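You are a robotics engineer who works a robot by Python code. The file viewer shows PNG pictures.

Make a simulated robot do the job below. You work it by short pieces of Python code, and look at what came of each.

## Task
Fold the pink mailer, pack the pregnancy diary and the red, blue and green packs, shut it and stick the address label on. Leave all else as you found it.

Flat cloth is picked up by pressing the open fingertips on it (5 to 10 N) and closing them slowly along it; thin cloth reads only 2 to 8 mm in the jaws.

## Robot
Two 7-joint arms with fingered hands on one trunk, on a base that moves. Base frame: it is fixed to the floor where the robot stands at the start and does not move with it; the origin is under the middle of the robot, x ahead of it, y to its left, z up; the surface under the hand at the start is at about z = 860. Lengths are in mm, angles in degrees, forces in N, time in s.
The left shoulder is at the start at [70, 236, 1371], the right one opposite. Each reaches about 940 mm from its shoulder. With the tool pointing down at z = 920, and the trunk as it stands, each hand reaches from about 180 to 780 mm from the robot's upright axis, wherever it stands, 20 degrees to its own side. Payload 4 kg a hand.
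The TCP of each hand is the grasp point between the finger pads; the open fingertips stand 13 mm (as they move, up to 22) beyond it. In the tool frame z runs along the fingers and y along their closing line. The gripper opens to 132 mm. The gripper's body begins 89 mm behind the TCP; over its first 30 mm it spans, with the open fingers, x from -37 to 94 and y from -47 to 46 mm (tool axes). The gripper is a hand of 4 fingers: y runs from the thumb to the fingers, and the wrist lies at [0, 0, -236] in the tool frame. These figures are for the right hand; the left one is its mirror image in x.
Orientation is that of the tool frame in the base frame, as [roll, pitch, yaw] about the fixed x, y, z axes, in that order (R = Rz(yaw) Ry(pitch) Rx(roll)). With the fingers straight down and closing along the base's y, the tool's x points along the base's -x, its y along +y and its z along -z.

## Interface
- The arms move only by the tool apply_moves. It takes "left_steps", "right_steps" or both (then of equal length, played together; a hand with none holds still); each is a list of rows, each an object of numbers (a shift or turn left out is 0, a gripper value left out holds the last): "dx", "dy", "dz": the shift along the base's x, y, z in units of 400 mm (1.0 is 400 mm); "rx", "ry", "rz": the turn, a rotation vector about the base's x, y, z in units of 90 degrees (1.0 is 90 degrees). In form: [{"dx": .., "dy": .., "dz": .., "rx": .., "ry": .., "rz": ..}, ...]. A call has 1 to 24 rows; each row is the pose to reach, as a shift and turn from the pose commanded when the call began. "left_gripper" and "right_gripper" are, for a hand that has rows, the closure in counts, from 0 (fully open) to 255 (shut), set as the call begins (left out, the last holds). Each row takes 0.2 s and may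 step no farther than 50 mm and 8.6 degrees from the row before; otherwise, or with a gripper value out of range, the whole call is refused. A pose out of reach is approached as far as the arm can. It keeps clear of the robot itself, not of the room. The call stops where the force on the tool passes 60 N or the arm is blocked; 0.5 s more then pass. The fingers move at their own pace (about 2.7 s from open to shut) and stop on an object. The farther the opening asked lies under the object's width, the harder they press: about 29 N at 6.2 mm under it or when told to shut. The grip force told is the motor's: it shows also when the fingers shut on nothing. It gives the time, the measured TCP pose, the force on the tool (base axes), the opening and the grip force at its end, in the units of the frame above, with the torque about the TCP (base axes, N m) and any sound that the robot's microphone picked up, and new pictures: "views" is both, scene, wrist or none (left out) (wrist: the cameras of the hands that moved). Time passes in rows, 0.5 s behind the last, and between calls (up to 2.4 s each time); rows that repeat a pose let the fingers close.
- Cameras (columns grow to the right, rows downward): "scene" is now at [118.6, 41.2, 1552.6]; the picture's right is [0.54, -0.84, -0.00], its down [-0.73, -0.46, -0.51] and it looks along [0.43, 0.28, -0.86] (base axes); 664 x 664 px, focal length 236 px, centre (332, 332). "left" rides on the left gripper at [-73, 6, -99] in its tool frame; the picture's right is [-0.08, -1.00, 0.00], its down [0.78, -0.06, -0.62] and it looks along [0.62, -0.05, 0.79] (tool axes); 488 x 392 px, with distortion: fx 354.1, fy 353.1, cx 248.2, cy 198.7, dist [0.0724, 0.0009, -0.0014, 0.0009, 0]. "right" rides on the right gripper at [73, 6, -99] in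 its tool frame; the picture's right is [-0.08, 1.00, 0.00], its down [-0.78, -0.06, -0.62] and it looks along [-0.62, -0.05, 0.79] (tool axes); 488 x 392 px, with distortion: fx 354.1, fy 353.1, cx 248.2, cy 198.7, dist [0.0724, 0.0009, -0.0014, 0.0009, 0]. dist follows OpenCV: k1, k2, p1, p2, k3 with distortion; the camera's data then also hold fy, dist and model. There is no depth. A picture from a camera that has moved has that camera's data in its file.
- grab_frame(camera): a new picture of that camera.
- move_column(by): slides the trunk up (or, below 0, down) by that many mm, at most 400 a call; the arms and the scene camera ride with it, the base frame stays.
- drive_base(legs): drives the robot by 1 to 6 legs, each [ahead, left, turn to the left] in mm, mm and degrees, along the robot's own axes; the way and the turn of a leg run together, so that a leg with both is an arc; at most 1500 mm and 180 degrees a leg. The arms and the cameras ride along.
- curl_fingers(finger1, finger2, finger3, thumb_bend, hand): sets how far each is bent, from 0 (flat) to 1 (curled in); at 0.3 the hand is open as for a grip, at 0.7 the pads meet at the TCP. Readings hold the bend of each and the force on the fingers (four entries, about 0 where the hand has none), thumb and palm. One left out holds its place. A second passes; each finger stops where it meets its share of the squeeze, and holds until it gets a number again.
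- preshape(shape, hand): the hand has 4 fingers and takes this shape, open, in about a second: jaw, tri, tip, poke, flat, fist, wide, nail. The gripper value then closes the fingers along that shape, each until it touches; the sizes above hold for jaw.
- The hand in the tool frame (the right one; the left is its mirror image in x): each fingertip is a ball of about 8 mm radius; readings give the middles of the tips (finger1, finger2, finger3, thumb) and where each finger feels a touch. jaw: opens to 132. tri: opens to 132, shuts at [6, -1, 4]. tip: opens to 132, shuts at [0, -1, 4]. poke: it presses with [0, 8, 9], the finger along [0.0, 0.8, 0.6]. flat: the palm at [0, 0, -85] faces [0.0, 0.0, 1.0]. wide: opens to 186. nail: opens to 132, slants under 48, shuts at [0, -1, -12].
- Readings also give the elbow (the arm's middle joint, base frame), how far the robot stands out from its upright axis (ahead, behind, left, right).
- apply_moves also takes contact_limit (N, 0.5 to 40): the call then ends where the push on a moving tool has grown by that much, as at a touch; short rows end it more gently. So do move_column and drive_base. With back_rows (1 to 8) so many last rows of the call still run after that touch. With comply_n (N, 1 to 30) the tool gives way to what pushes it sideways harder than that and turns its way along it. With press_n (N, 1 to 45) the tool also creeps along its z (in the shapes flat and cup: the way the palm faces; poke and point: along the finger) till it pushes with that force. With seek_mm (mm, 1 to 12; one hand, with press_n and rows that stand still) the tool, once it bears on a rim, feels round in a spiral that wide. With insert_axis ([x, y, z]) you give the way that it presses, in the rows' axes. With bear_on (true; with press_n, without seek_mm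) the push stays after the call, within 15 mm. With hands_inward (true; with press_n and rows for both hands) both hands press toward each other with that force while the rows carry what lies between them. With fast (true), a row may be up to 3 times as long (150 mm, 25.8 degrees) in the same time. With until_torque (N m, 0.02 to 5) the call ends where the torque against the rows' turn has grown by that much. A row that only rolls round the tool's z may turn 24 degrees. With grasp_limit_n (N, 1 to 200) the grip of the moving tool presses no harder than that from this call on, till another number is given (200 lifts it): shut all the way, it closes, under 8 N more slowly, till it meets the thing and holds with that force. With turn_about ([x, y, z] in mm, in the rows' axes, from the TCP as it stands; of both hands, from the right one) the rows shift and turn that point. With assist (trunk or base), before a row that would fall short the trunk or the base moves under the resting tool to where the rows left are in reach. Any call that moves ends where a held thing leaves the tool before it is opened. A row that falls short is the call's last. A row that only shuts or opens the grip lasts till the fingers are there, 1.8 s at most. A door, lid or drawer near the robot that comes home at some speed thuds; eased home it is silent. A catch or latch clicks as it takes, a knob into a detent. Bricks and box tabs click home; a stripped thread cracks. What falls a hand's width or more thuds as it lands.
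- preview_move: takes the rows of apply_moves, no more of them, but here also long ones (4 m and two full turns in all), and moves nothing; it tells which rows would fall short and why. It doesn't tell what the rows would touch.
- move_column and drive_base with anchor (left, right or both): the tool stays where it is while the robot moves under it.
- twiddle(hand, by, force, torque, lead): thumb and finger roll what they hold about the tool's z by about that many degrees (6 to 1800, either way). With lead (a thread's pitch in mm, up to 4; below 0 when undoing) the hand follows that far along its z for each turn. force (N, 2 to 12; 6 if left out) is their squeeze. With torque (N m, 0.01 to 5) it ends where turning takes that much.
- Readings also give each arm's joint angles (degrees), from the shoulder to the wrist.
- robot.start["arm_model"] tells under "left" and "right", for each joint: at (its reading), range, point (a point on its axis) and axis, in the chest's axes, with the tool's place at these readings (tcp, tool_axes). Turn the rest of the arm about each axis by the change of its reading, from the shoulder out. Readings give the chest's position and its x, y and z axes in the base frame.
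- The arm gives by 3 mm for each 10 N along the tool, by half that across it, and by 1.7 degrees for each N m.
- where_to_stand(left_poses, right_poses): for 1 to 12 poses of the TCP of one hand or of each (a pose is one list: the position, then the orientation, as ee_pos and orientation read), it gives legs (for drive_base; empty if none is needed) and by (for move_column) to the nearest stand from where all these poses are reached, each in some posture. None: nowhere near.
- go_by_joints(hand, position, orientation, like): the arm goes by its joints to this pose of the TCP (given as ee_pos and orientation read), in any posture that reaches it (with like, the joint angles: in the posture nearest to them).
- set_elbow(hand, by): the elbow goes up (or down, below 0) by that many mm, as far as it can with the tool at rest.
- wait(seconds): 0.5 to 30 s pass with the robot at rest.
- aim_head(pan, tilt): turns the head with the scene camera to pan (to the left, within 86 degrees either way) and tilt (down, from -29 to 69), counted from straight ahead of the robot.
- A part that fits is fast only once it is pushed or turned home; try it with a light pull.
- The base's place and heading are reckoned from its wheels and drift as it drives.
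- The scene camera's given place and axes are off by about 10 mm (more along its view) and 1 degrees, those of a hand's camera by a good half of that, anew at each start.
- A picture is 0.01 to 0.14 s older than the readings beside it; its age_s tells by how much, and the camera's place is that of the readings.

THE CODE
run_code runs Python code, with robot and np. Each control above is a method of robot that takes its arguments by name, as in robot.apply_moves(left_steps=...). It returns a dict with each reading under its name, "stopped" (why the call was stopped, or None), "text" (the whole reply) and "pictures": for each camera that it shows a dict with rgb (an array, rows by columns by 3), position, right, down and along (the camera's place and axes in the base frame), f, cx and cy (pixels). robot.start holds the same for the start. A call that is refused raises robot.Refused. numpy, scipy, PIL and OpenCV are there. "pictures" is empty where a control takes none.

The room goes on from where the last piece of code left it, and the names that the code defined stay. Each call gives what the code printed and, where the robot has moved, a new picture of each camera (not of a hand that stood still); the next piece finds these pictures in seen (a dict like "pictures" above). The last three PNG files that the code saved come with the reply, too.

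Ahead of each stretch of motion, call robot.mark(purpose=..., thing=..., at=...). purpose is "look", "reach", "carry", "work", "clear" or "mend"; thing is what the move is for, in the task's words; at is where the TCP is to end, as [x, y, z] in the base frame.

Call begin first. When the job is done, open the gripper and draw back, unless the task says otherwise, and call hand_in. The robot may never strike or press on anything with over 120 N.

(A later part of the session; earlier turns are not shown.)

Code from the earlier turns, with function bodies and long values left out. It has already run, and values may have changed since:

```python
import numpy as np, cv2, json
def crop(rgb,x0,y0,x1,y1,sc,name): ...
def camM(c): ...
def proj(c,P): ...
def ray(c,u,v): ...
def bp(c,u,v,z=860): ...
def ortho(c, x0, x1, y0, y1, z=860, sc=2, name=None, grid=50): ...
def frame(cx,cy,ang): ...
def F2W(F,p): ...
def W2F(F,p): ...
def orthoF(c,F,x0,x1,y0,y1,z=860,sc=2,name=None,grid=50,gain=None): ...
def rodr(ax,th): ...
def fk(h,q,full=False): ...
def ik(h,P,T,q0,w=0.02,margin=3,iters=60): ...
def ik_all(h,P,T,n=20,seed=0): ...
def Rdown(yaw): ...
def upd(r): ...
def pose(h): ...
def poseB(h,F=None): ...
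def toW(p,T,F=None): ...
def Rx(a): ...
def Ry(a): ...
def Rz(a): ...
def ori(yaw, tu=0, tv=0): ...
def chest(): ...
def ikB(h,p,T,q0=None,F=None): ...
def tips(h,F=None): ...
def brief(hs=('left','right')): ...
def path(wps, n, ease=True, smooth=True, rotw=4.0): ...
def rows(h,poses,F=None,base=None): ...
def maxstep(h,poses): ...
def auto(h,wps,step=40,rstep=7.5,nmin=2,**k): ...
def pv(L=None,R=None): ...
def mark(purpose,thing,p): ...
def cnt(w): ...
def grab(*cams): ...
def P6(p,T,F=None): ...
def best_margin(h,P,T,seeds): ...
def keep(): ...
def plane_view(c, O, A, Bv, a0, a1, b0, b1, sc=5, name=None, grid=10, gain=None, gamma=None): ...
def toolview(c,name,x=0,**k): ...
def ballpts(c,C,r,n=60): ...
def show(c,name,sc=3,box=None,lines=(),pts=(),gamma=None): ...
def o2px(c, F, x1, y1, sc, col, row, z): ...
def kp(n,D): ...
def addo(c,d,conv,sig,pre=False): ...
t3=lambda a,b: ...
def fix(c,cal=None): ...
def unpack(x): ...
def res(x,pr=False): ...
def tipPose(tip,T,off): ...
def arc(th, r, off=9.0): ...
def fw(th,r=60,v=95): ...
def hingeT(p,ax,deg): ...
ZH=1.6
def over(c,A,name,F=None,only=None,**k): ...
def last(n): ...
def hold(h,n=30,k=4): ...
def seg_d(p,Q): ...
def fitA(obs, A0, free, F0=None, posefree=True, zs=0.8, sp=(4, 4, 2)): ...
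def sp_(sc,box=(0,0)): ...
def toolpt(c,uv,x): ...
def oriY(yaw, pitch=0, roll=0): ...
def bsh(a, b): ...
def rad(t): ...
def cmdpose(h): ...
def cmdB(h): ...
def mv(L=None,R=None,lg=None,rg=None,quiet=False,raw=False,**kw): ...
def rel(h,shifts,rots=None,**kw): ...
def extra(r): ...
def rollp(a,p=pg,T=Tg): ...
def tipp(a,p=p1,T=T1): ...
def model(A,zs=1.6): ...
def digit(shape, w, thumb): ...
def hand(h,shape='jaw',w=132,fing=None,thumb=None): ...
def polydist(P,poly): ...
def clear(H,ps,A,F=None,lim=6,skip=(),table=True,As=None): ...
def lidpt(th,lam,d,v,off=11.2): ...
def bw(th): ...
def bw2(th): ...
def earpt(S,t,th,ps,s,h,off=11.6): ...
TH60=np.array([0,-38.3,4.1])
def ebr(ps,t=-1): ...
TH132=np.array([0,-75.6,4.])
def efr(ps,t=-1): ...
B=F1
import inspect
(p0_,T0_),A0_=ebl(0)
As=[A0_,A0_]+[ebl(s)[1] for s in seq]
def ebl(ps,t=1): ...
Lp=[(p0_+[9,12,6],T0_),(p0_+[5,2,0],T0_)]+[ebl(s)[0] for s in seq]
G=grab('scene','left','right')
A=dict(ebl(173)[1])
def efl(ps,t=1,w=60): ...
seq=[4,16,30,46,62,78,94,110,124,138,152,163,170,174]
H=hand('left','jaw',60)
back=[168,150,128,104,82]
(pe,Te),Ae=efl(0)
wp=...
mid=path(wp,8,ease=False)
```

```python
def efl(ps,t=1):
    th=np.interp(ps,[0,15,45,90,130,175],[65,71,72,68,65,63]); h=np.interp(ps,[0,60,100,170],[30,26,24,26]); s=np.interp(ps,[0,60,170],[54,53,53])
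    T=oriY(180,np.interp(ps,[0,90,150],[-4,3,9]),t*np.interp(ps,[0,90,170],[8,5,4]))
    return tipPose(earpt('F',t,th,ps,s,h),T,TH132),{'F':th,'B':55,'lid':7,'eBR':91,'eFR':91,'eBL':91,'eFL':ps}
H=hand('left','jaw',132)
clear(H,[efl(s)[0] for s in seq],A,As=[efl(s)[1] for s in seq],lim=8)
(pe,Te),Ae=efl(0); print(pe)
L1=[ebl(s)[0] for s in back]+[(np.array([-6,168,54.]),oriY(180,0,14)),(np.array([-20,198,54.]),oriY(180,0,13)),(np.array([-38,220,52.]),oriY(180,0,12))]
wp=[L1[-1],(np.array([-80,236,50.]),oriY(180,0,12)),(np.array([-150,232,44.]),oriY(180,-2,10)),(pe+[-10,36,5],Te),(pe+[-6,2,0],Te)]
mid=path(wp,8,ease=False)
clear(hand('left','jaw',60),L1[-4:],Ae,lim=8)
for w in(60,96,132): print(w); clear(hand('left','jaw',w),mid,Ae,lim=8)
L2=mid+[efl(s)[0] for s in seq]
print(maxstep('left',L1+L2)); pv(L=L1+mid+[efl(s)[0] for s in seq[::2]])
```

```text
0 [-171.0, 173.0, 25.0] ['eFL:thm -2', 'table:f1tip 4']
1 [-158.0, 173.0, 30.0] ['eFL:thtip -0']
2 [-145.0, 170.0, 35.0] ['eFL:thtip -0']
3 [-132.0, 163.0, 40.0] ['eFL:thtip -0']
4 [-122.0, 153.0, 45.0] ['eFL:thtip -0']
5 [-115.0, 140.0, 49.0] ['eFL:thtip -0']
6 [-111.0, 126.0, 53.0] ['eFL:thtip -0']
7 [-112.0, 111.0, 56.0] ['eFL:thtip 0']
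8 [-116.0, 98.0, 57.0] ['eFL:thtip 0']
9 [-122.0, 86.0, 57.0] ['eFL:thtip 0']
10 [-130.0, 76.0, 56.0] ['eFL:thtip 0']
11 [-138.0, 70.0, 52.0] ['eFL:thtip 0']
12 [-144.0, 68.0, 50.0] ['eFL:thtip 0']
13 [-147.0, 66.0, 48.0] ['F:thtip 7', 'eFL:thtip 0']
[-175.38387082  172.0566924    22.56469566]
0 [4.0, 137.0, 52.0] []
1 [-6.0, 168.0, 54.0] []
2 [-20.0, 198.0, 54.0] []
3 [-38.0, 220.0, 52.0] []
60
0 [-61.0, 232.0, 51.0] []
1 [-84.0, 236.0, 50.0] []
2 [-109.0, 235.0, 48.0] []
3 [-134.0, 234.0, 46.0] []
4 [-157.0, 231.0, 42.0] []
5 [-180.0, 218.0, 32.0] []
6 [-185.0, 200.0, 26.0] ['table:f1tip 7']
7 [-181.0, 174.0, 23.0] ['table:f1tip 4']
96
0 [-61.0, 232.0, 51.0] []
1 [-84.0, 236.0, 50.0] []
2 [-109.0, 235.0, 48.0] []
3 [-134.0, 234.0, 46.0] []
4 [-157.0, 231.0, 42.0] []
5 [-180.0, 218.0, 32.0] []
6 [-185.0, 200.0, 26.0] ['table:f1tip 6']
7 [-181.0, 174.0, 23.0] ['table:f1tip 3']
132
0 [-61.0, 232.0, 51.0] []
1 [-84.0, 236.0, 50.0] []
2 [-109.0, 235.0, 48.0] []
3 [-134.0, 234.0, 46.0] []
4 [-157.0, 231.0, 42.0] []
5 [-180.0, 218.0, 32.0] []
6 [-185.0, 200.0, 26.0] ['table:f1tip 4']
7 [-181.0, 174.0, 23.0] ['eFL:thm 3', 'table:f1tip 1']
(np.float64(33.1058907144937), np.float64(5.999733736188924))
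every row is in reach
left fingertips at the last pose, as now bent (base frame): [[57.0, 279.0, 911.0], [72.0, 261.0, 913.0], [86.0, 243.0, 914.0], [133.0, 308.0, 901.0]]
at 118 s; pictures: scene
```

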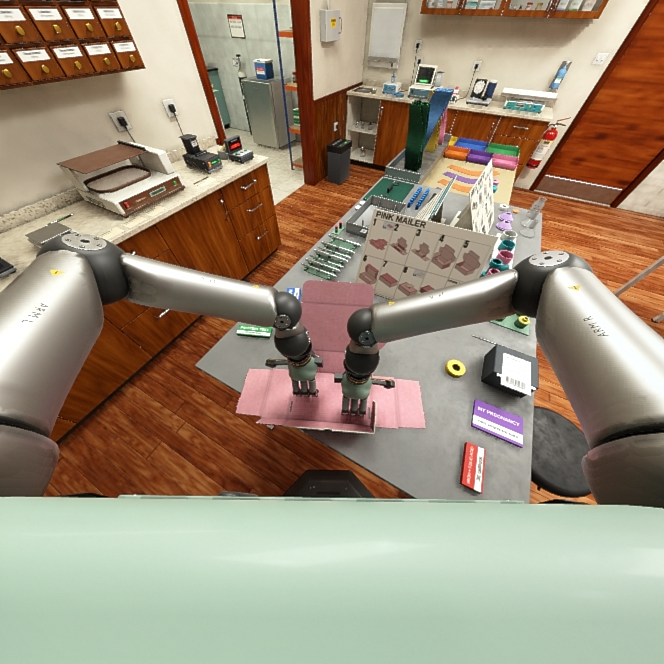

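```python
mark('reach','front-left ear of mailer',pe)
r=mv(L=L1,quiet=True)
r=mv(L=mid,lg=0)
G=grab('scene','left')
over(G['scene'],Ae,'s.png',sc=3,box=(180,150,520,450))
over(G['left'],Ae,'l.png',sc=2)
```

```text
> right_touch: [[23.2, 39.5, 14.8], [-0.3, 39.3, 13.9], [-23.4, 39.3, 13.4], [0.2, -44.2, 14.0]]
   > right_touch: [[23.2, 38.9, 13.9], [-0.1, 39.5, 14.2], [-23.3, 39.2, 14.2], [-0.1, -44.0, 14.1]]
t 122.7 stopped None
left p [-180.7  172.8   23.6] z [ 0.073 -0.139 -0.988] y [-0.997 -0.005 -0.073] F [ 0.6 -0.3  0. ] M [ 0.03  0.   -0.03] w 132.0 gf 0.1 jaw ff [0.0, 0.0, 0.0, 0.1, 0.0, 0.1]
    tips [[-253.8, 195.0, 10.6], [-254.5, 172.0, 12.3], [-254.5, 149.5, 16.4], [-104.7, 172.5, 26.2]] q [69.4, 54.2, -122.1, 141.0, -51.8, -46.3, -23.0]
at 123 s; pictures: scene, left, s.png, l.png
```

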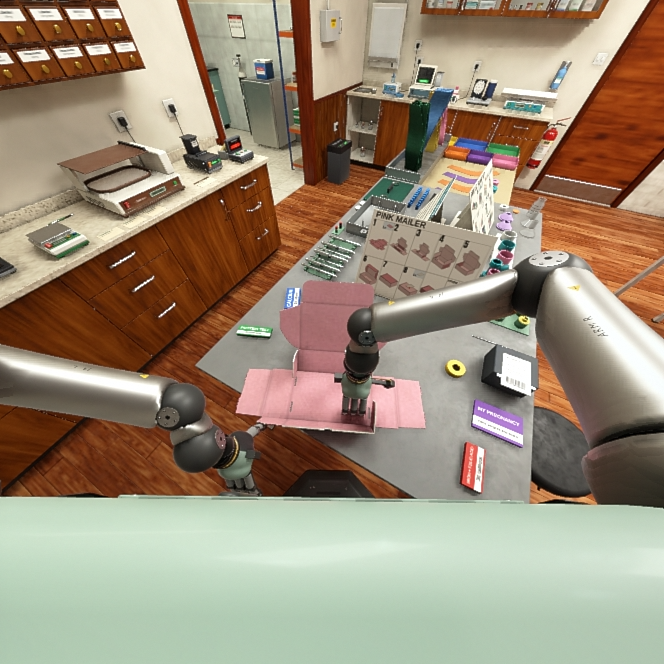

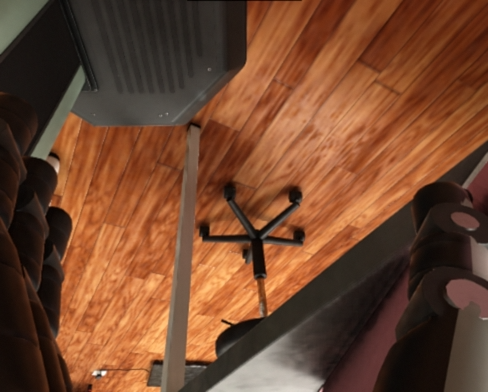

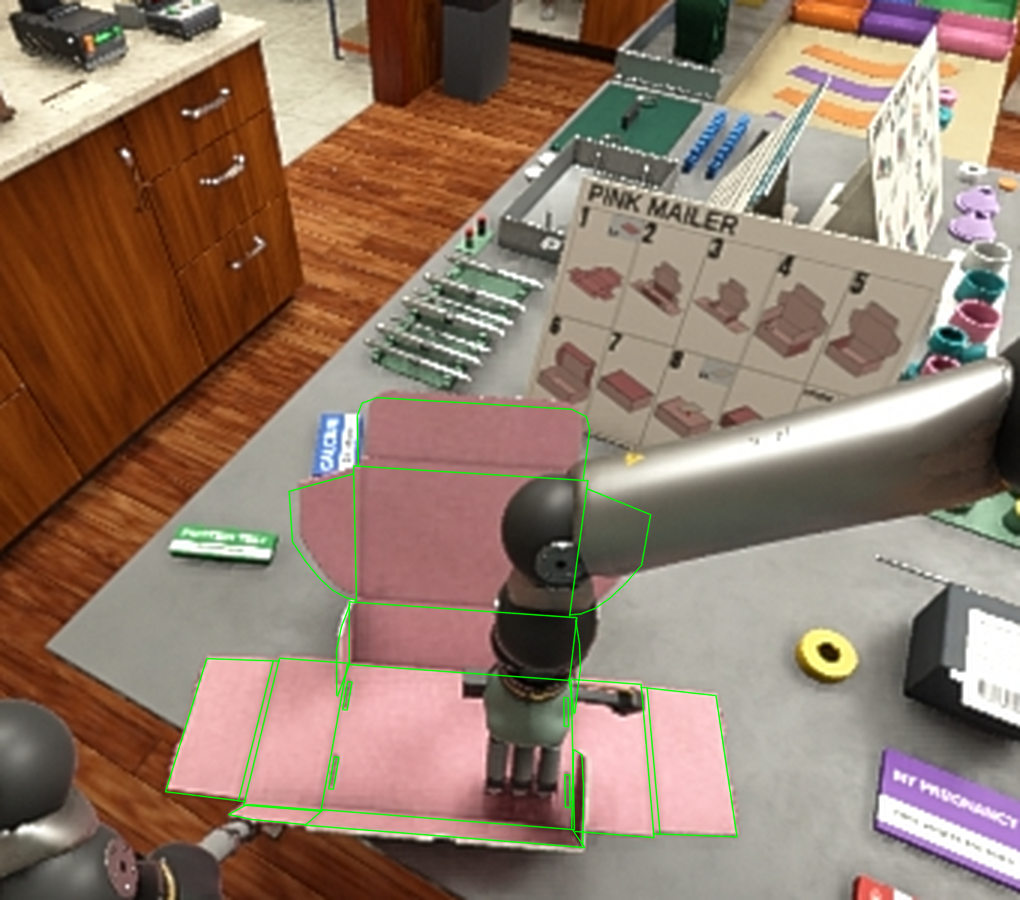

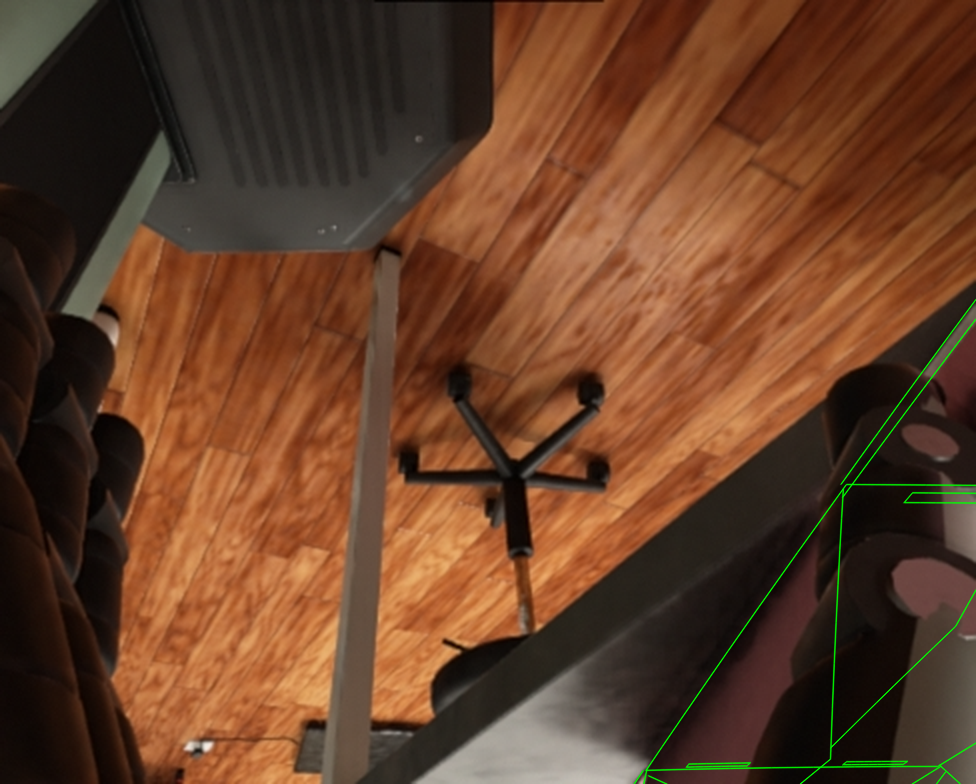

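```python
Lp=[efl(s)[0] for s in seq]
mark('work','fold front-left ear of mailer',Lp[-1][0])
r=mv(L=Lp)
G=grab('scene','left')
A=dict(efl(174)[1])
over(G['scene'],A,'s.png',sc=3,box=(180,150,520,450))
over(G['left'],A,'l.png',sc=2)
brief(['right'])
```

```text
> left_touch: [-, -, -, [0.8, -70.7, 9.6]]
   > right_touch: [[23.0, 39.9, 13.5], [0.4, 39.1, 13.8], [-23.7, 39.5, 14.7], [-0.4, -43.9, 13.7]]
t 126.0 stopped None
left p [-149.2   65.9   49. ] z [-0.156 -0.063 -0.986] y [-0.988  0.001  0.156] F [1.7 0.4 0.9] M [ 0.04 -0.07  0.06] w 132.0 gf 0.0 jaw ff [0.0, 0.1, 0.1, 0.0, 1.1, 0.0]
    tips [[-223.0, 89.0, 54.6], [-223.7, 66.0, 54.8], [-223.1, 43.2, 57.1], [-75.2, 65.2, 33.6]] q [77.1, 23.1, -112.0, 128.4, -70.2, -17.9, 8.8]
t 126.0 stopped None
right p [  1.4 -65.9  15.5] z [-0.007 -0.    -1.   ] y [-1.    -0.002  0.007] F [-1.5 -2.6 29.4] M [0.02 0.14 0.02] w 60.3 gf 0.2 jaw ff [7.0, 2.7, 7.7, 0.1, 12.5, 0.0]
    tips [[-36.5, -88.6, 11.2], [-36.3, -66.1, 10.9], [-37.4, -42.9, 10.5], [40.0, -66.1, 10.9]] q [81.8, 19.3, -115.9, 108.2, -64.7, -15.8, 0.6]
at 126 s; pictures: scene, left, s.png, l.png
```

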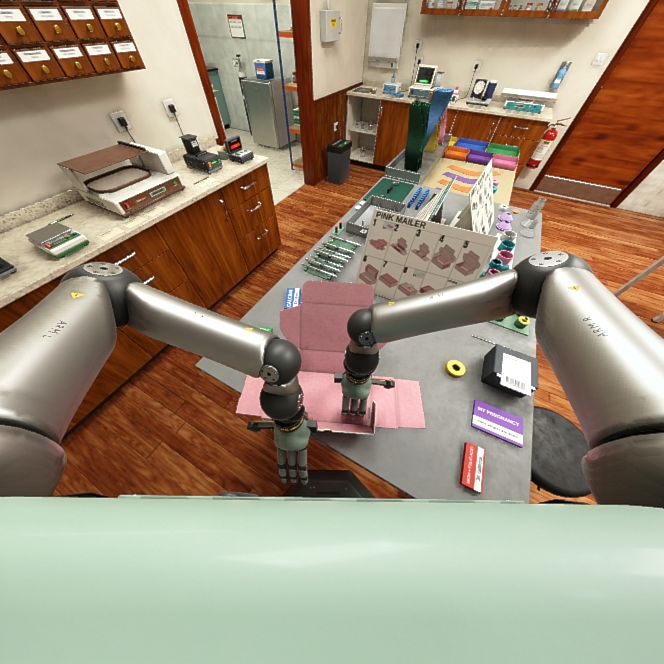

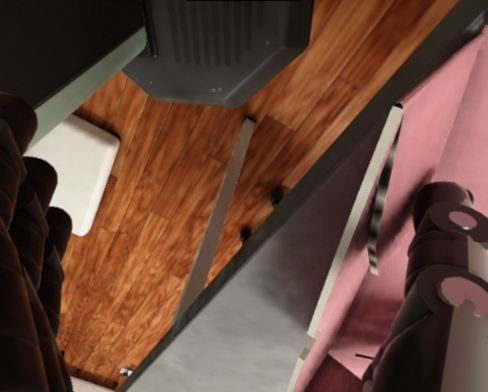

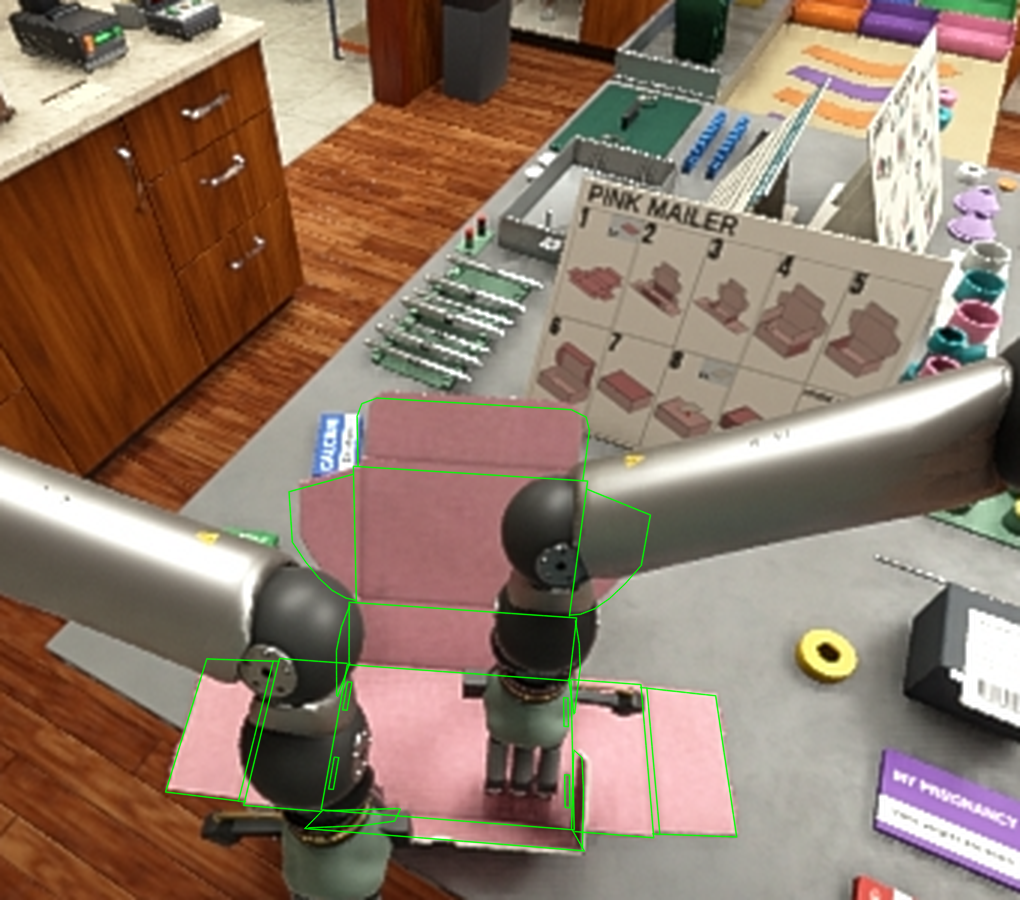

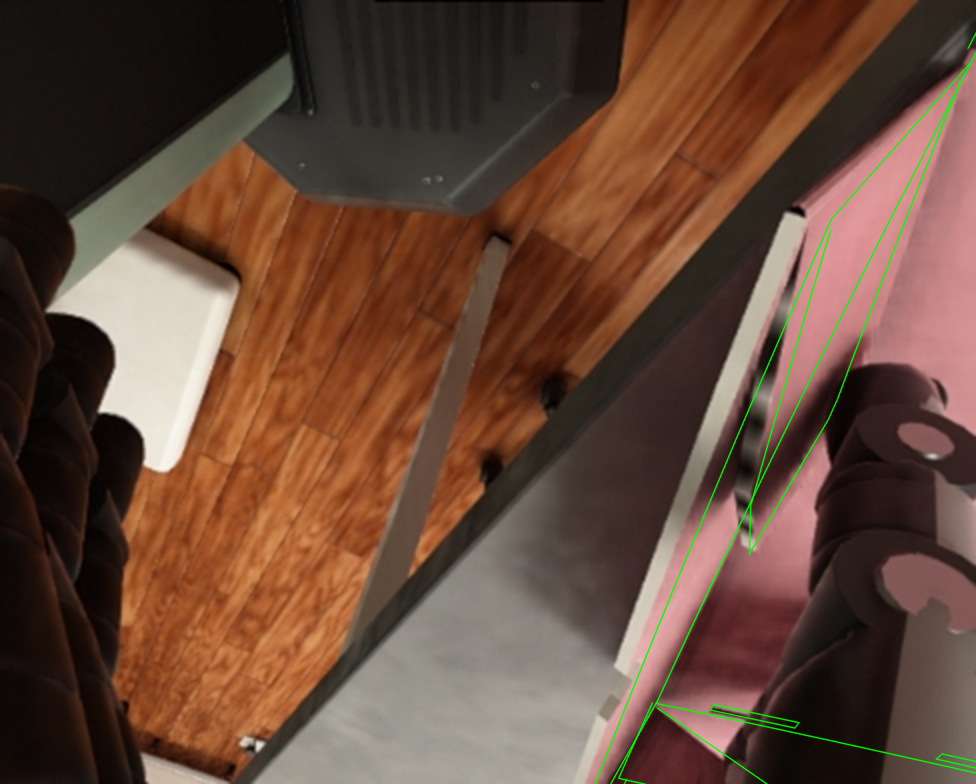

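```python
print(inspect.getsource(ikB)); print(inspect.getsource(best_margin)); print(ZH)
am=robot.start['arm_model']
for h in('left','right'): print(h,[ (j['range']) for j in am[h]['joints']] if 'joints' in am[h] else am[h])
c=fix(G['scene'])
# table edge points in scene
for uv in[(197,366),(230,385),(310,433),(350,458),(400,488),(240,320),(270,287)]:
    print(uv,W2F(B,bp(c,uv,861)).round())
show(c,'s.png',sc=5,box=(180,330,400,500),lines=[F2W(B,np.array([[-125+0.53*(v-20),v,0] for v in(-100,400)]))])
```

```text
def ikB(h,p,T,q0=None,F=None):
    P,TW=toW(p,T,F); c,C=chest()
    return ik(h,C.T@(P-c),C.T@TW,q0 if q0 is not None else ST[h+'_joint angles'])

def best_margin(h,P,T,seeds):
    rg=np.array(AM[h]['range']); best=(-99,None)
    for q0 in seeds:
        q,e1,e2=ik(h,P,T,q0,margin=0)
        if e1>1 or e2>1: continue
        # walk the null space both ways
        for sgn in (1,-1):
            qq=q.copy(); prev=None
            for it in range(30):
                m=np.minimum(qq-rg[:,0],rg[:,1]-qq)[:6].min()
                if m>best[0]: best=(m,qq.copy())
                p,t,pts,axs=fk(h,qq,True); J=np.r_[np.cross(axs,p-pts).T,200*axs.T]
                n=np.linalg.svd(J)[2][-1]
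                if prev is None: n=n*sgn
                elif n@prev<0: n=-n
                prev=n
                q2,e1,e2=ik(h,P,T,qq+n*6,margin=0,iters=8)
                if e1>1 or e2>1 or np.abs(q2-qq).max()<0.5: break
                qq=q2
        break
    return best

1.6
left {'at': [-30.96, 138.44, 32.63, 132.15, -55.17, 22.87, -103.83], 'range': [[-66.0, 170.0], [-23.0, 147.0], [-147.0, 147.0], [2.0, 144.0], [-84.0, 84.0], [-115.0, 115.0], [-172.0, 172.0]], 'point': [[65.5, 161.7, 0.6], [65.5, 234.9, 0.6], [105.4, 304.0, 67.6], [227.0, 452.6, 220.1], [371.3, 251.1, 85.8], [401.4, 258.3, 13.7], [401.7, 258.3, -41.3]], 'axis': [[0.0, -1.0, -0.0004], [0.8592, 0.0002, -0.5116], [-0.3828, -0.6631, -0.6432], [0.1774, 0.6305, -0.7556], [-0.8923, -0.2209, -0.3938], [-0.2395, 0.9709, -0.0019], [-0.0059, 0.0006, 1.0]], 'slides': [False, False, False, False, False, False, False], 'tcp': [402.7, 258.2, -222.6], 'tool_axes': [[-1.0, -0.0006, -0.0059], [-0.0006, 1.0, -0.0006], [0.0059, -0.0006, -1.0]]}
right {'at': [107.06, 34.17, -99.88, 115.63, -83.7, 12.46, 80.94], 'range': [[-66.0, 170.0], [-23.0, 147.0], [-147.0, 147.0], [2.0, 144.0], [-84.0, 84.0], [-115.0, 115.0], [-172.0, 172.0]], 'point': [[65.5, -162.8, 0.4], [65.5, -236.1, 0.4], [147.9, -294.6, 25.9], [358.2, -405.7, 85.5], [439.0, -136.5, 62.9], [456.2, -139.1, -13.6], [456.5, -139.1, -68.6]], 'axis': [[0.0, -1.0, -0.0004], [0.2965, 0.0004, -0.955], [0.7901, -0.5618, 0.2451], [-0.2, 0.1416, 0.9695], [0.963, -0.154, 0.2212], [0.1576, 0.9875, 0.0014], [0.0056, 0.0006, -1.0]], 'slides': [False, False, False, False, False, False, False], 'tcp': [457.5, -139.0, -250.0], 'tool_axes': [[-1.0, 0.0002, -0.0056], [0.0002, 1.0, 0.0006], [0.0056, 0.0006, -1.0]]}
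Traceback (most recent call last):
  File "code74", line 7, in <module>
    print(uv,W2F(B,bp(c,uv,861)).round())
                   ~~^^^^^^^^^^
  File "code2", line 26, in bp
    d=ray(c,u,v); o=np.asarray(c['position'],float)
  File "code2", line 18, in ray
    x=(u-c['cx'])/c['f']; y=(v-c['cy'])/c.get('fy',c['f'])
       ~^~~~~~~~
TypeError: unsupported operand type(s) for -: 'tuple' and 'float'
at 126 s; pictures: none, as the robot has not moved
```

```python
for uv in[(197,366),(230,385),(310,433),(350,458),(400,488),(240,320),(270,287)]:
    print(uv,W2F(B,bp(c,uv[0],uv[1],861)).round())
show(c,'s.png',sc=5,box=(180,330,400,500),lines=[F2W(B,np.array([[-125+0.53*(v-20),v,0] for v in(-100,400)]))])
F132=np.array([0,74,5.])
q=None
for th,al in[(-6,45),(10,45),(30,45),(50,42),(70,36),(90,25),(105,15)]:
    a=np.radians(th); tip=np.array([-42,120.5+136*np.cos(a)+9.6*np.sin(a),136*np.sin(a)-9.6*np.cos(a)])
    p,T=tipPose(tip,oriY(-90,al,0),F132)
    q,e1,e2=ikB('left',p,T,q); print(th,p.round(),q.round(),round(e1,1),round(e2,1),T[:,0].round(2),T[:,2].round(2))
```

```text
(197, 366) [ 69. 443.  -0.]
(230, 385) [ 13. 315.   0.]
(310, 433) [-108.   49.    0.]
(350, 458) [-161.  -64.    0.]
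(400, 488) [-218. -190.    0.]
(240, 320) [269. 361.   0.]
(270, 287) [452. 289.   0.]
-6 [-42. 311. -73.] [  52.   63. -107.   80.  -28.   36.   14.] 0.0 0.0 [1. 0. 0.] [ 0.   -0.71 -0.71]
10 [-42. 312. -35.] [  56.   68. -106.   87.  -31.   35.   15.] 0.0 0.0 [1. 0. 0.] [ 0.   -0.71 -0.71]
30 [-42. 299.  11.] [  61.   73. -105.   96.  -35.   32.   18.] 0.0 0.0 [1. 0. 0.] [ 0.   -0.71 -0.71]
50 [-42. 274.  52.] [  65.   77. -102.  106.  -40.   24.   23.] 0.0 0.0 [1. 0. 0.] [ 0.   -0.67 -0.74]
70 [-42. 239.  85.] [  69.   77. -100.  117.  -46.   13.   33.] 0.1 0.0 [1. 0. 0.] [ 0.   -0.59 -0.81]
90 [-42. 199. 109.] [ 75.  69. -97. 127. -56.  -1.  49.] 0.0 0.0 [1. 0. 0.] [ 0.   -0.42 -0.91]
105 [-42. 167. 120.] [ 79.  57. -97. 131. -68.  -9.  66.] 0.0 0.0 [1. 0. 0.] [ 0.   -0.26 -0.97]
at 126 s; pictures: s.png
```

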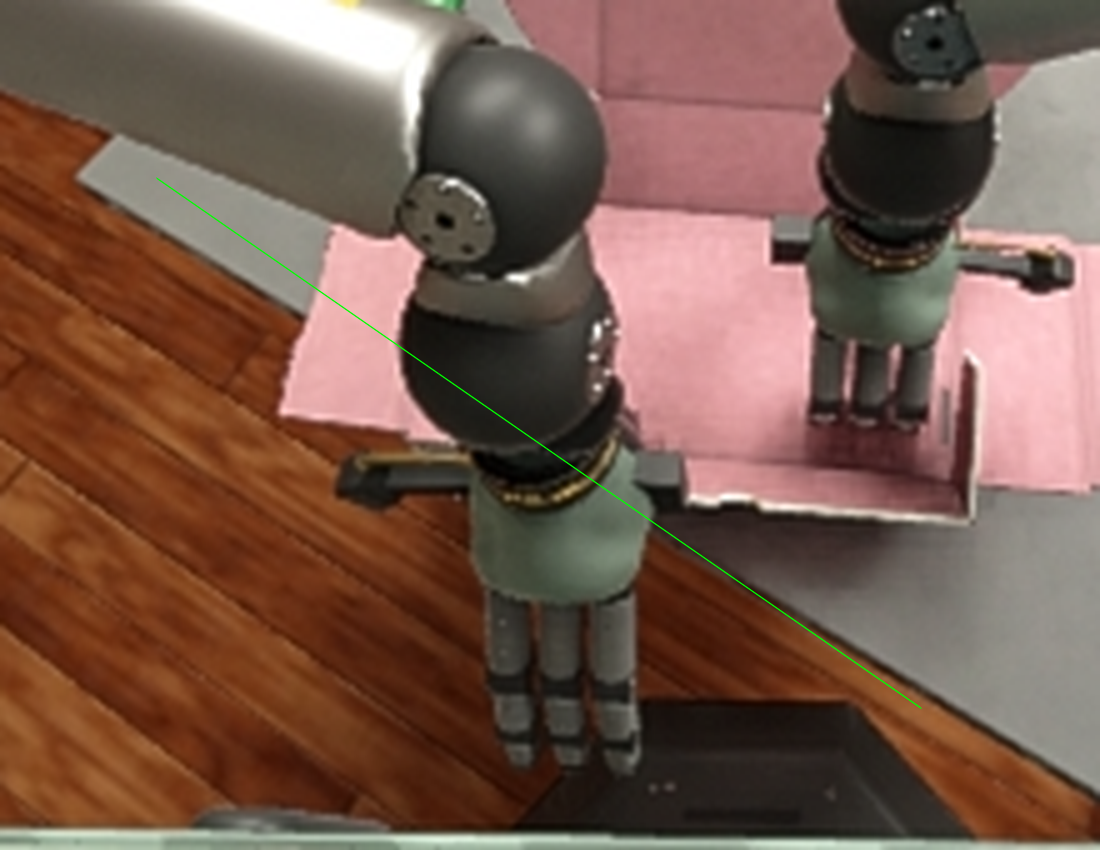

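```python
def tedge(P):  # distance outside the table's near edge (positive = off the table)
    return (-108+0.455*(P[:,1]-49)-P[:,0])/np.hypot(1,0.455)
def tclear(H,ps):
    S,N=H; out=[]
    for p,T in ps:
        P=p+S[:,:3]@T.T; e=np.maximum(tedge(P),0); z=np.maximum(P[:,2],0)+np.maximum(-40-P[:,2],0)
        d=np.hypot(e,z)-S[:,3]; k=d.argmin(); out.append('%s %.0f'%(N[k],d[k]))
    print(out)
def arc1(th,al,u,r=136,t=1,off=F132):
    a=np.radians(th); tip=np.array([u,t*(120.5+r*np.cos(a)+9.6*np.sin(a)),1.6+r*np.sin(a)-9.6*np.cos(a)])
    return tipPose(tip,oriY(-90*t,al,0),off)
H=hand('left','jaw',132)
A={'F':63,'B':55,'lid':7,'eBR':91,'eFR':91,'eBL':91,'eFL':91,'dL':15}
back=[efl(s)[0] for s in(168,150,128,104,84)]
Tf=oriY(-90,45,0)
wp=[back[-1],(np.array([-110,200,52.]),oriY(192,6,4)),(np.array([-96,295,28.]),oriY(225,24,0)),(np.array([-68,348,-28.]),oriY(258,40,0)),tipPose([-56,293,-12],Tf,F132)]
mid=path(wp,14,ease=False)
L1=back+mid
print(maxstep('left',L1)); clear(H,mid,A,lim=10,table=False); tclear(H,mid)
ths=[0,9,20,33,47,61,75,88,99,105]
up=[tipPose([-56,274,-18],Tf,F132)]+[arc1(t,np.interp(t,[0,30,70,105],[45,45,36,18]),np.interp(t,[0,9,40],[-56,-55,-32])) for t in ths]
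clear(H,up,A,As=[dict(A,L=max(t,0)) for t in [0]+ths],lim=10,table=False); tclear(H,up)
pv(L=L1[2::2]+up)
```

```text
(np.float64(31.668311066549546), np.float64(7.329443237773406))
0 [-112.0, 167.0, 52.0] []
1 [-110.0, 195.0, 52.0] []
2 [-109.0, 218.0, 51.0] []
3 [-106.0, 239.0, 48.0] []
4 [-103.0, 259.0, 43.0] []
5 [-100.0, 276.0, 36.0] []
6 [-97.0, 292.0, 30.0] []
7 [-93.0, 306.0, 22.0] []
8 [-88.0, 320.0, 13.0] []
9 [-82.0, 333.0, 2.0] []
10 [-76.0, 342.0, -11.0] []
11 [-69.0, 348.0, -25.0] []
12 [-63.0, 349.0, -41.0] ['iL:f3tip 7']
13 [-56.0, 349.0, -61.0] []
['thtip 32', 'thtip 31', 'thtip 28', 'thtip 29', 'thtip 34', 'thtip 43', 'thd 54', 'thm 63', 'thm 72', 'f3tip 75', 'f3tip 63', 'f3tip 50', 'f3tip 36', 'f3tip 25']
0 [-56.0, 330.0, -67.0] ['iL:f2d 6']
1 [-56.0, 312.0, -57.0] ['iL:f2d -8']
2 [-55.0, 312.0, -35.0] ['iL:f2d -9']
3 [-47.0, 307.0, -10.0] ['iL:f1d -6']
4 [-37.0, 296.0, 19.0] ['iL:f1d -3']
5 [-32.0, 279.0, 50.0] ['iL:f1tip -0']
6 [-32.0, 256.0, 74.0] ['iL:f1tip -0']
7 [-32.0, 229.0, 94.0] ['iL:f1tip -0']
8 [-32.0, 203.0, 108.0] ['iL:f1tip -0']
9 [-32.0, 180.0, 115.0] ['iL:f1tip -0']
10 [-32.0, 166.0, 117.0] ['iL:f1tip -0']
['f3tip 17', 'f3tip 10', 'f3tip 13', 'f3tip 32', 'thtip 49', 'thtip 39', 'thtip 37', 'thtip 48', 'thtip 64', 'thtip 75', 'thtip 80']
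every row is in reach
left fingertips at the last pose, as now bent (base frame): [[156.0, 361.0, 995.0], [174.0, 375.0, 994.0], [192.0, 389.0, 995.0], [87.0, 488.0, 950.0]]
at 126 s; pictures: scene
```

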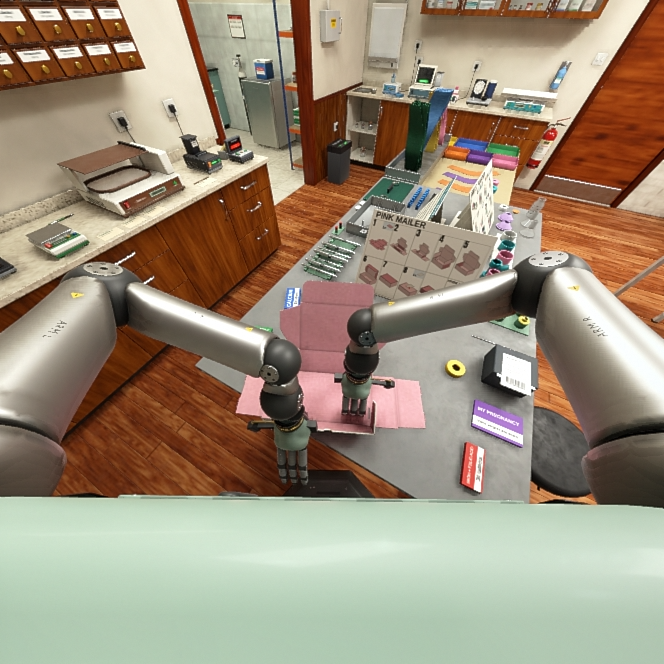

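```python
mark('reach','left side wall of mailer',L1[-1][0])
r=mv(L=L1)
G=grab('scene','left')
over(G['scene'],A,'s.png',sc=4,box=(180,270,440,470))
over(G['left'],A,'l.png',sc=2)
```

```text
> right_touch: [[23.4, 38.3, 13.7], [-0.2, 38.9, 14.1], [-23.8, 38.8, 13.4], [0.7, -44.7, 14.3]]
t 131.1 stopped None
left p [-58.  349.2 -62.8] z [ 0.005 -0.711 -0.703] y [ 0.003 -0.703  0.711] F [-0.3 -1.2 -0.2] M [ 0.05 -0.01  0.  ] w 132.0 gf 0.1 jaw ff [0.0, 0.0, 0.0, 0.1, 0.0, 0.0]
    tips [[-81.2, 294.1, -13.6], [-58.2, 292.7, -14.1], [-35.3, 293.6, -13.5], [-57.8, 399.7, -119.1]] q [53.5, 67.9, -108.0, 79.8, -28.6, 39.7, 10.9]
at 131 s; pictures: scene, left, s.png, l.png
```

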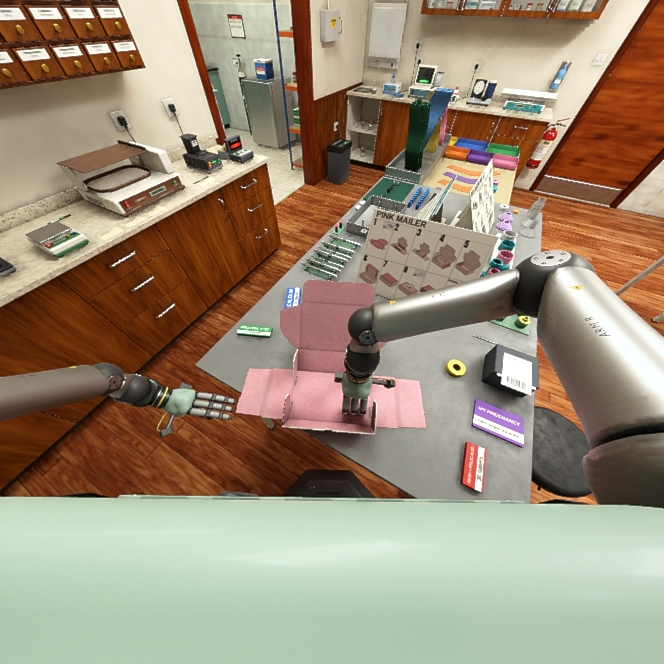

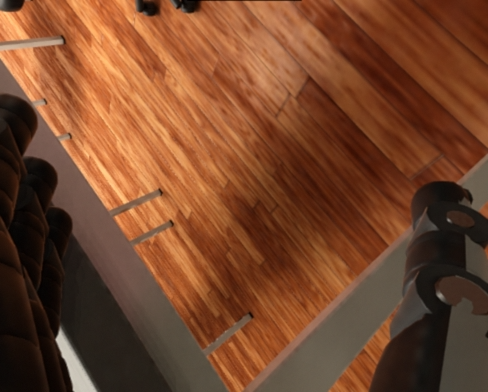

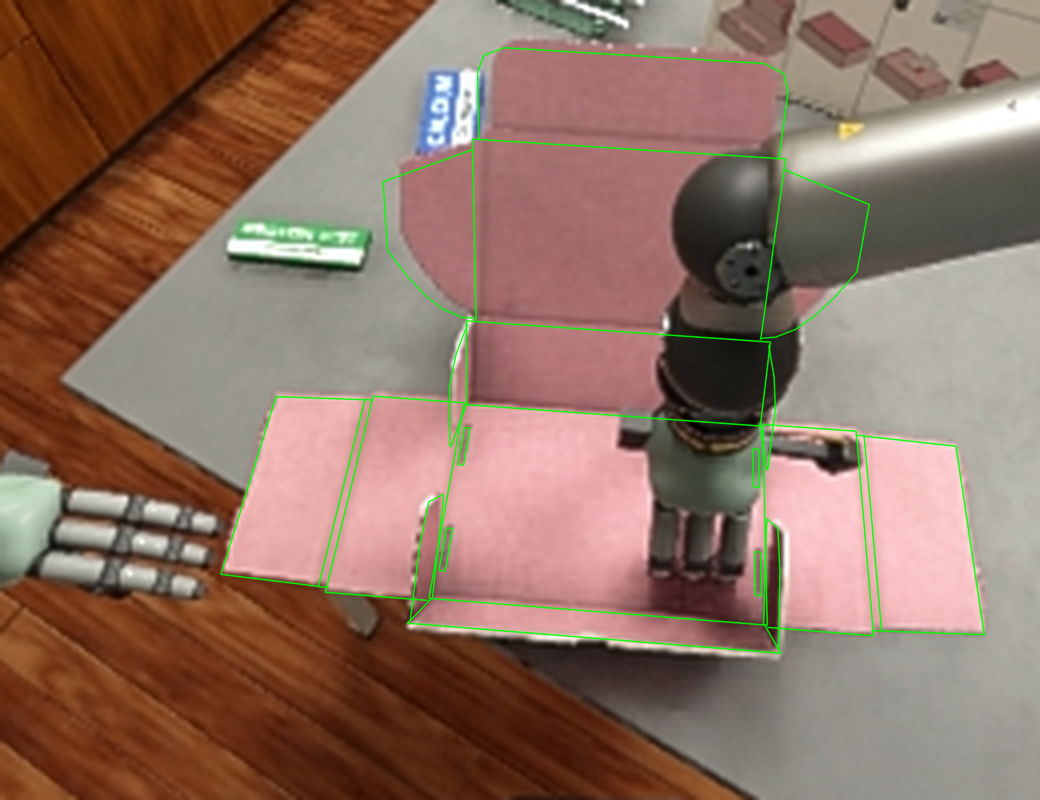

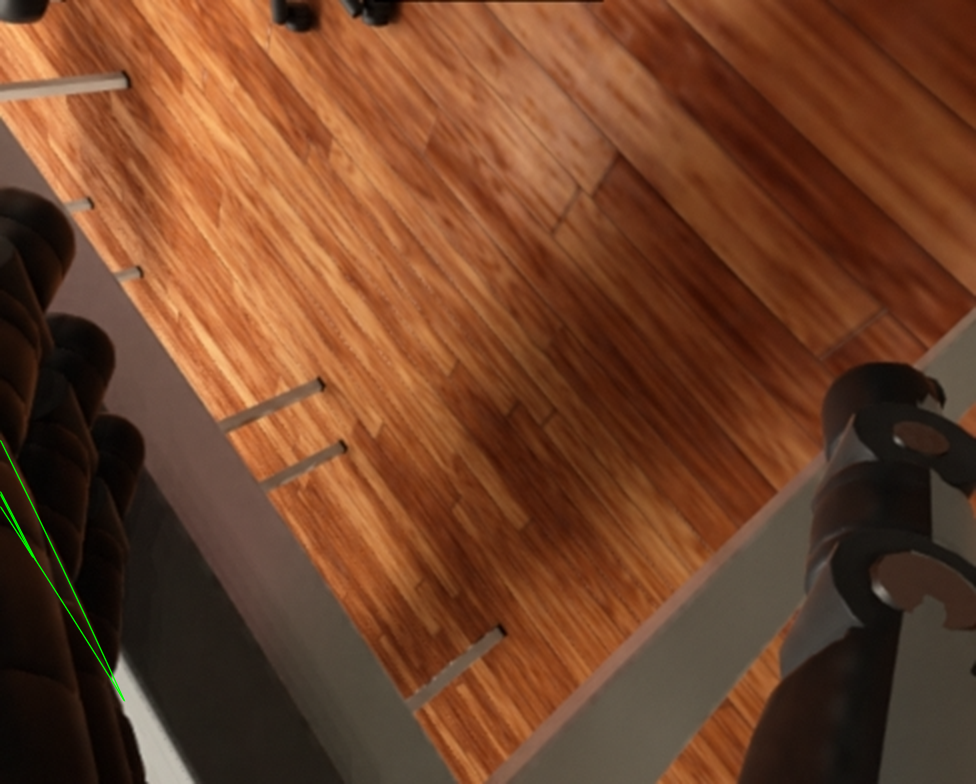

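```python
mark('work','fold left side wall of mailer up',up[-1][0])
r=mv(L=up)
G=grab('scene','left','right')
A.update(L=100,sL=8,iL=8,dL=-15)
over(G['scene'],A,'s.png',sc=4,box=(180,270,440,470))
over(G['left'],A,'l.png',sc=2)
brief(['right'])
```

```text
> left_touch: [-, [1.0, 80.7, 11.4], -, -]
   > right_touch: [[23.2, 39.8, 13.4], [-0.6, 39.3, 13.9], [-22.9, 39.4, 13.9], [0.6, -43.8, 14.3]]
t 134.3 stopped None
left p [-30.  166.3 121.5] z [-0.002 -0.311 -0.951] y [ 0.001 -0.951  0.311] F [ 0.3 -0.3 -0.1] M [-0.07 -0.01  0.01] w 131.6 gf 0.0 jaw ff [0.0, 0.8, 0.1, 0.0, 0.1, 0.0]
    tips [[-53.3, 94.9, 140.2], [-30.3, 93.8, 139.0], [-6.9, 95.2, 138.5], [-29.6, 236.9, 94.5]] q [80.0, 58.8, -98.0, 129.1, -63.8, -6.4, 62.6]
t 134.3 stopped None
right p [  1.3 -65.7  15.4] z [-0.009 -0.002 -1.   ] y [-1.    -0.004  0.009] F [-0.7 -2.7 29.2] M [-0.03  0.27  0.05] w 60.3 gf 0.0 jaw ff [5.8, 6.6, 6.4, 0.0, 10.6, 0.0]
    tips [[-36.5, -88.5, 11.2], [-36.4, -66.0, 10.8], [-37.5, -42.8, 10.4], [42.1, -65.1, 12.0]] q [81.9, 19.4, -115.8, 108.2, -64.9, -15.5, 0.6]
at 134 s; pictures: scene, left, s.png, l.png
```

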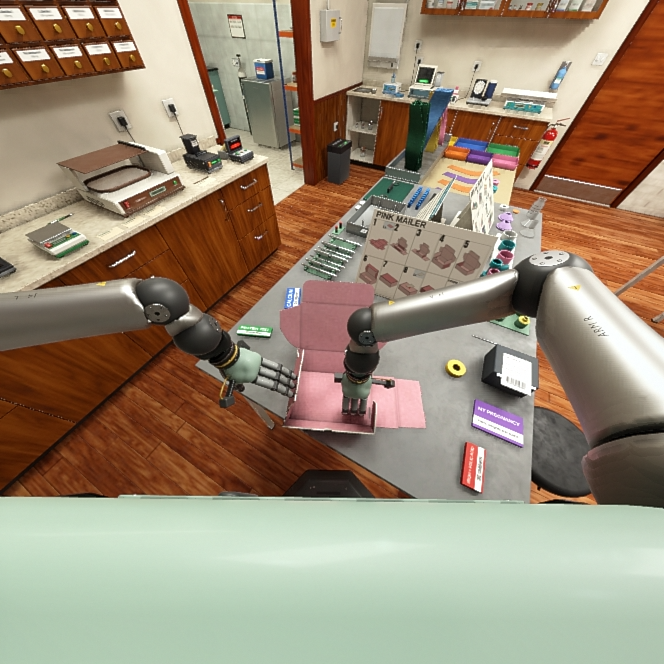

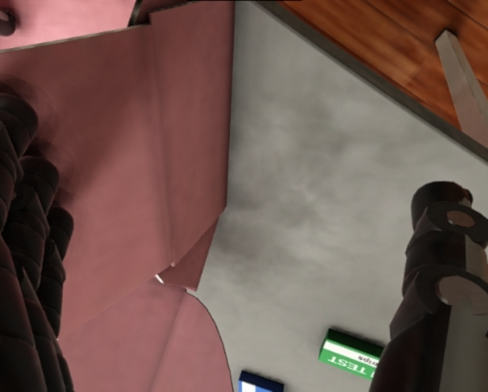

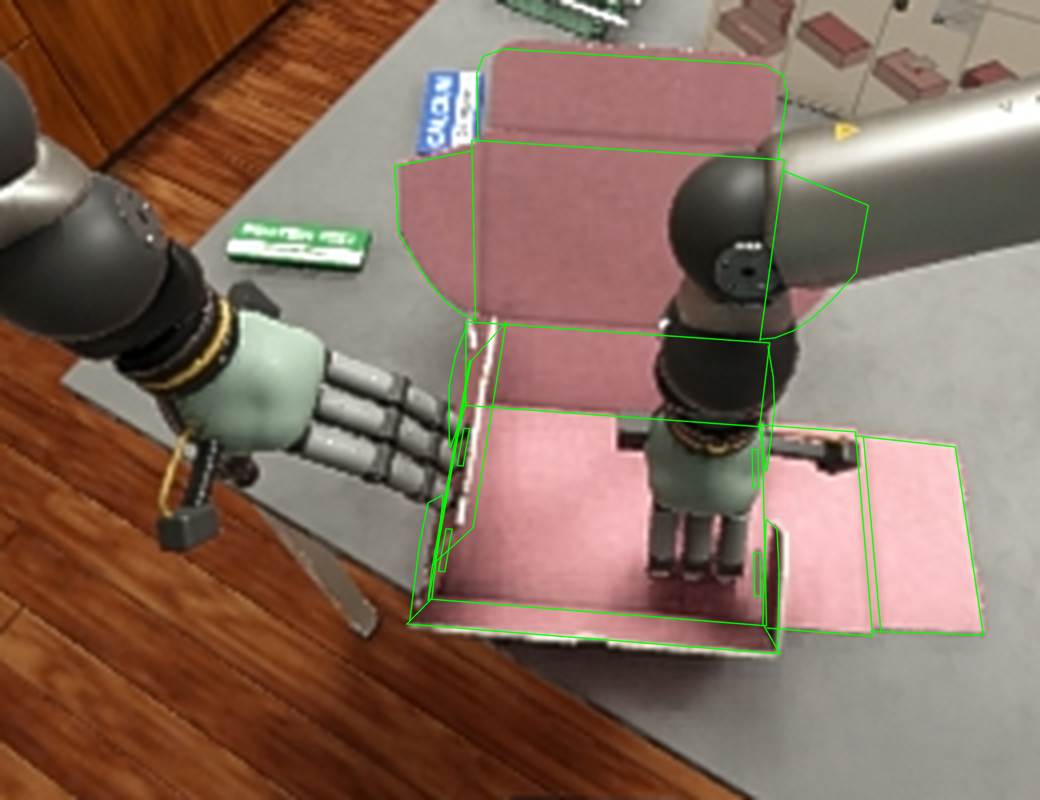

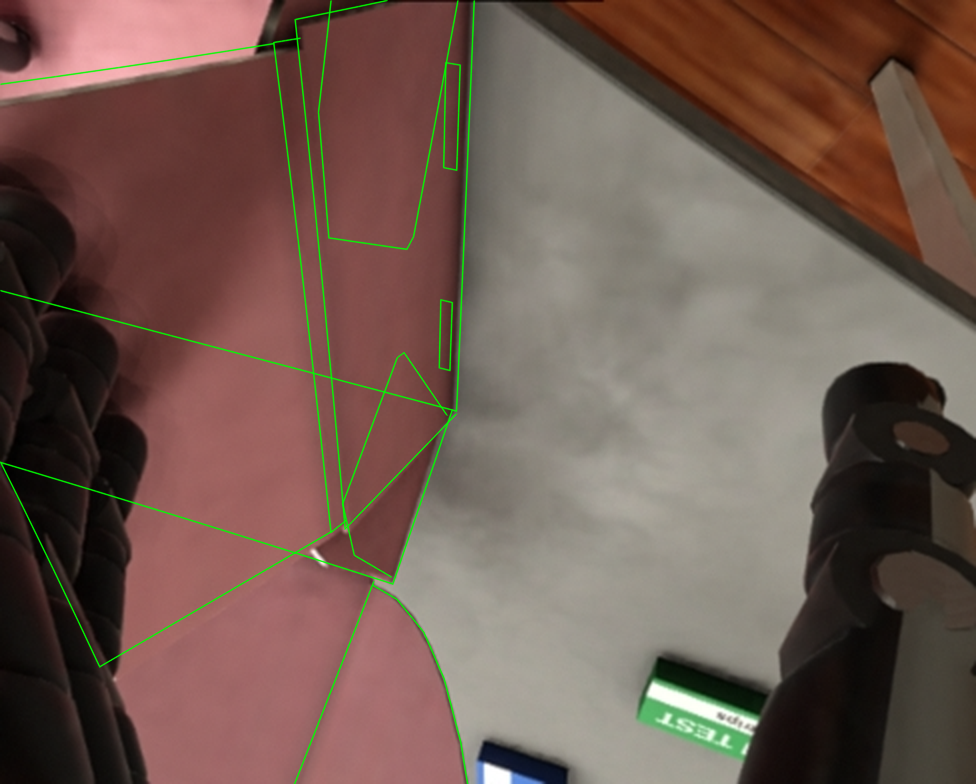

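```python
F60=np.array([0,38,4.7])
def TP(v,w,al,op,u=-28): return tipPose([u,v,w],oriY(-90,al,0),[0,np.interp(op,[60,132],[38,74]),5])
Lp=[TP(104,141,18,130),TP(126,144,17,121),TP(152,146,15,111),TP(174,150,12,101),TP(184,158,8,91),TP(176,166,4,81)]
wp=[Lp[-1],(np.array([-26,165,166.]),oriY(-90,0,0)),(np.array([-24,85,135.]),oriY(-90,0,0)),(np.array([-22,12,82.]),oriY(-90,0,0)),(np.array([-22,-5,28.]),oriY(-90,0,0))]
Lp+=path(wp,11,ease=True)
pr,Tr=cmdB('right')
Rend=(np.array([26,-178,62.]),oriY(192,3,-48))
wp=[(pr,Tr),(np.array([0,-67,62.]),oriY(180,0,-3)),(np.array([4,-88,112.]),oriY(182,0,-13)),(np.array([14,-150,116.]),oriY(186,1,-30)),Rend]
Rp=[(pr,Tr)]*3+path(wp,14,ease=True)
print(len(Lp),len(Rp),maxstep('left',Lp),maxstep('right',Rp))
A=dict(A,L=55,sL=3,iL=3,lid=3)
clear(hand('left','jaw',60),Lp[5:],A,lim=12)
clear(hand('right','jaw',60),Rp[3:],A,lim=10)
clear(hand('right','wide',186),Rp[-1:],A,lim=20)
SL,_=hand('left','jaw',70); SR,_=hand('right','jaw',60)
print([int((np.linalg.norm((a[0]+SL[:,:3]@a[1].T)[:,None]-(b[0]+SR[:,:3]@b[1].T)[None],axis=2)-SL[:,3,None]-SR[None,:,3]).min()) for a,b in zip(Lp,Rp)])
pv(L=Lp,R=Rp)
```

```text
17 17 (np.float64(36.49519016887756), np.float64(4.000000000000001)) (np.float64(27.34710891935664), np.float64(5.8934170134916295))
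0 [-28.0, 225.0, 168.0] []
1 [-28.0, 218.0, 168.0] []
2 [-27.0, 196.0, 167.0] []
3 [-26.0, 164.0, 166.0] []
4 [-25.0, 131.0, 158.0] []
5 [-24.0, 100.0, 143.0] []
6 [-24.0, 69.0, 127.0] []
7 [-23.0, 38.0, 108.0] []
8 [-22.0, 14.0, 85.0] []
9 [-22.0, 1.0, 57.0] []
10 [-22.0, -4.0, 36.0] []
11 [-22.0, -5.0, 28.0] []
0 [1.0, -65.0, 8.0] ['base:thtip -8', 'table:thtip -6']
1 [1.0, -65.0, 20.0] ['base:thtip 4', 'table:thtip 6']
2 [0.0, -66.0, 39.0] []
3 [0.0, -67.0, 62.0] []
4 [1.0, -73.0, 89.0] []
5 [3.0, -84.0, 110.0] []
6 [6.0, -100.0, 114.0] []
7 [9.0, -125.0, 115.0] []
8 [13.0, -146.0, 116.0] []
9 [17.0, -159.0, 112.0] []
10 [20.0, -169.0, 97.0] []
11 [23.0, -175.0, 79.0] []
12 [25.0, -178.0, 66.0] []
13 [26.0, -178.0, 62.0] []
0 [26.0, -178.0, 62.0] ['dR:thtip 15']
[118, 136, 157, 174, 179, 166, 162, 155, 146, 146, 138, 128, 109, 97, 91, 89, 89]
every row is in reach
left fingertips at the last pose, as now bent (base frame): [[269.0, 230.0, 880.0], [287.0, 244.0, 880.0], [305.0, 258.0, 879.0], [197.0, 363.0, 882.0]]
right fingertips at the last pose, as now bent (base frame): [[370.0, 157.0, 894.0], [359.0, 167.0, 911.0], [348.0, 178.0, 928.0], [411.0, 225.0, 908.0]]
at 134 s; pictures: scene
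```

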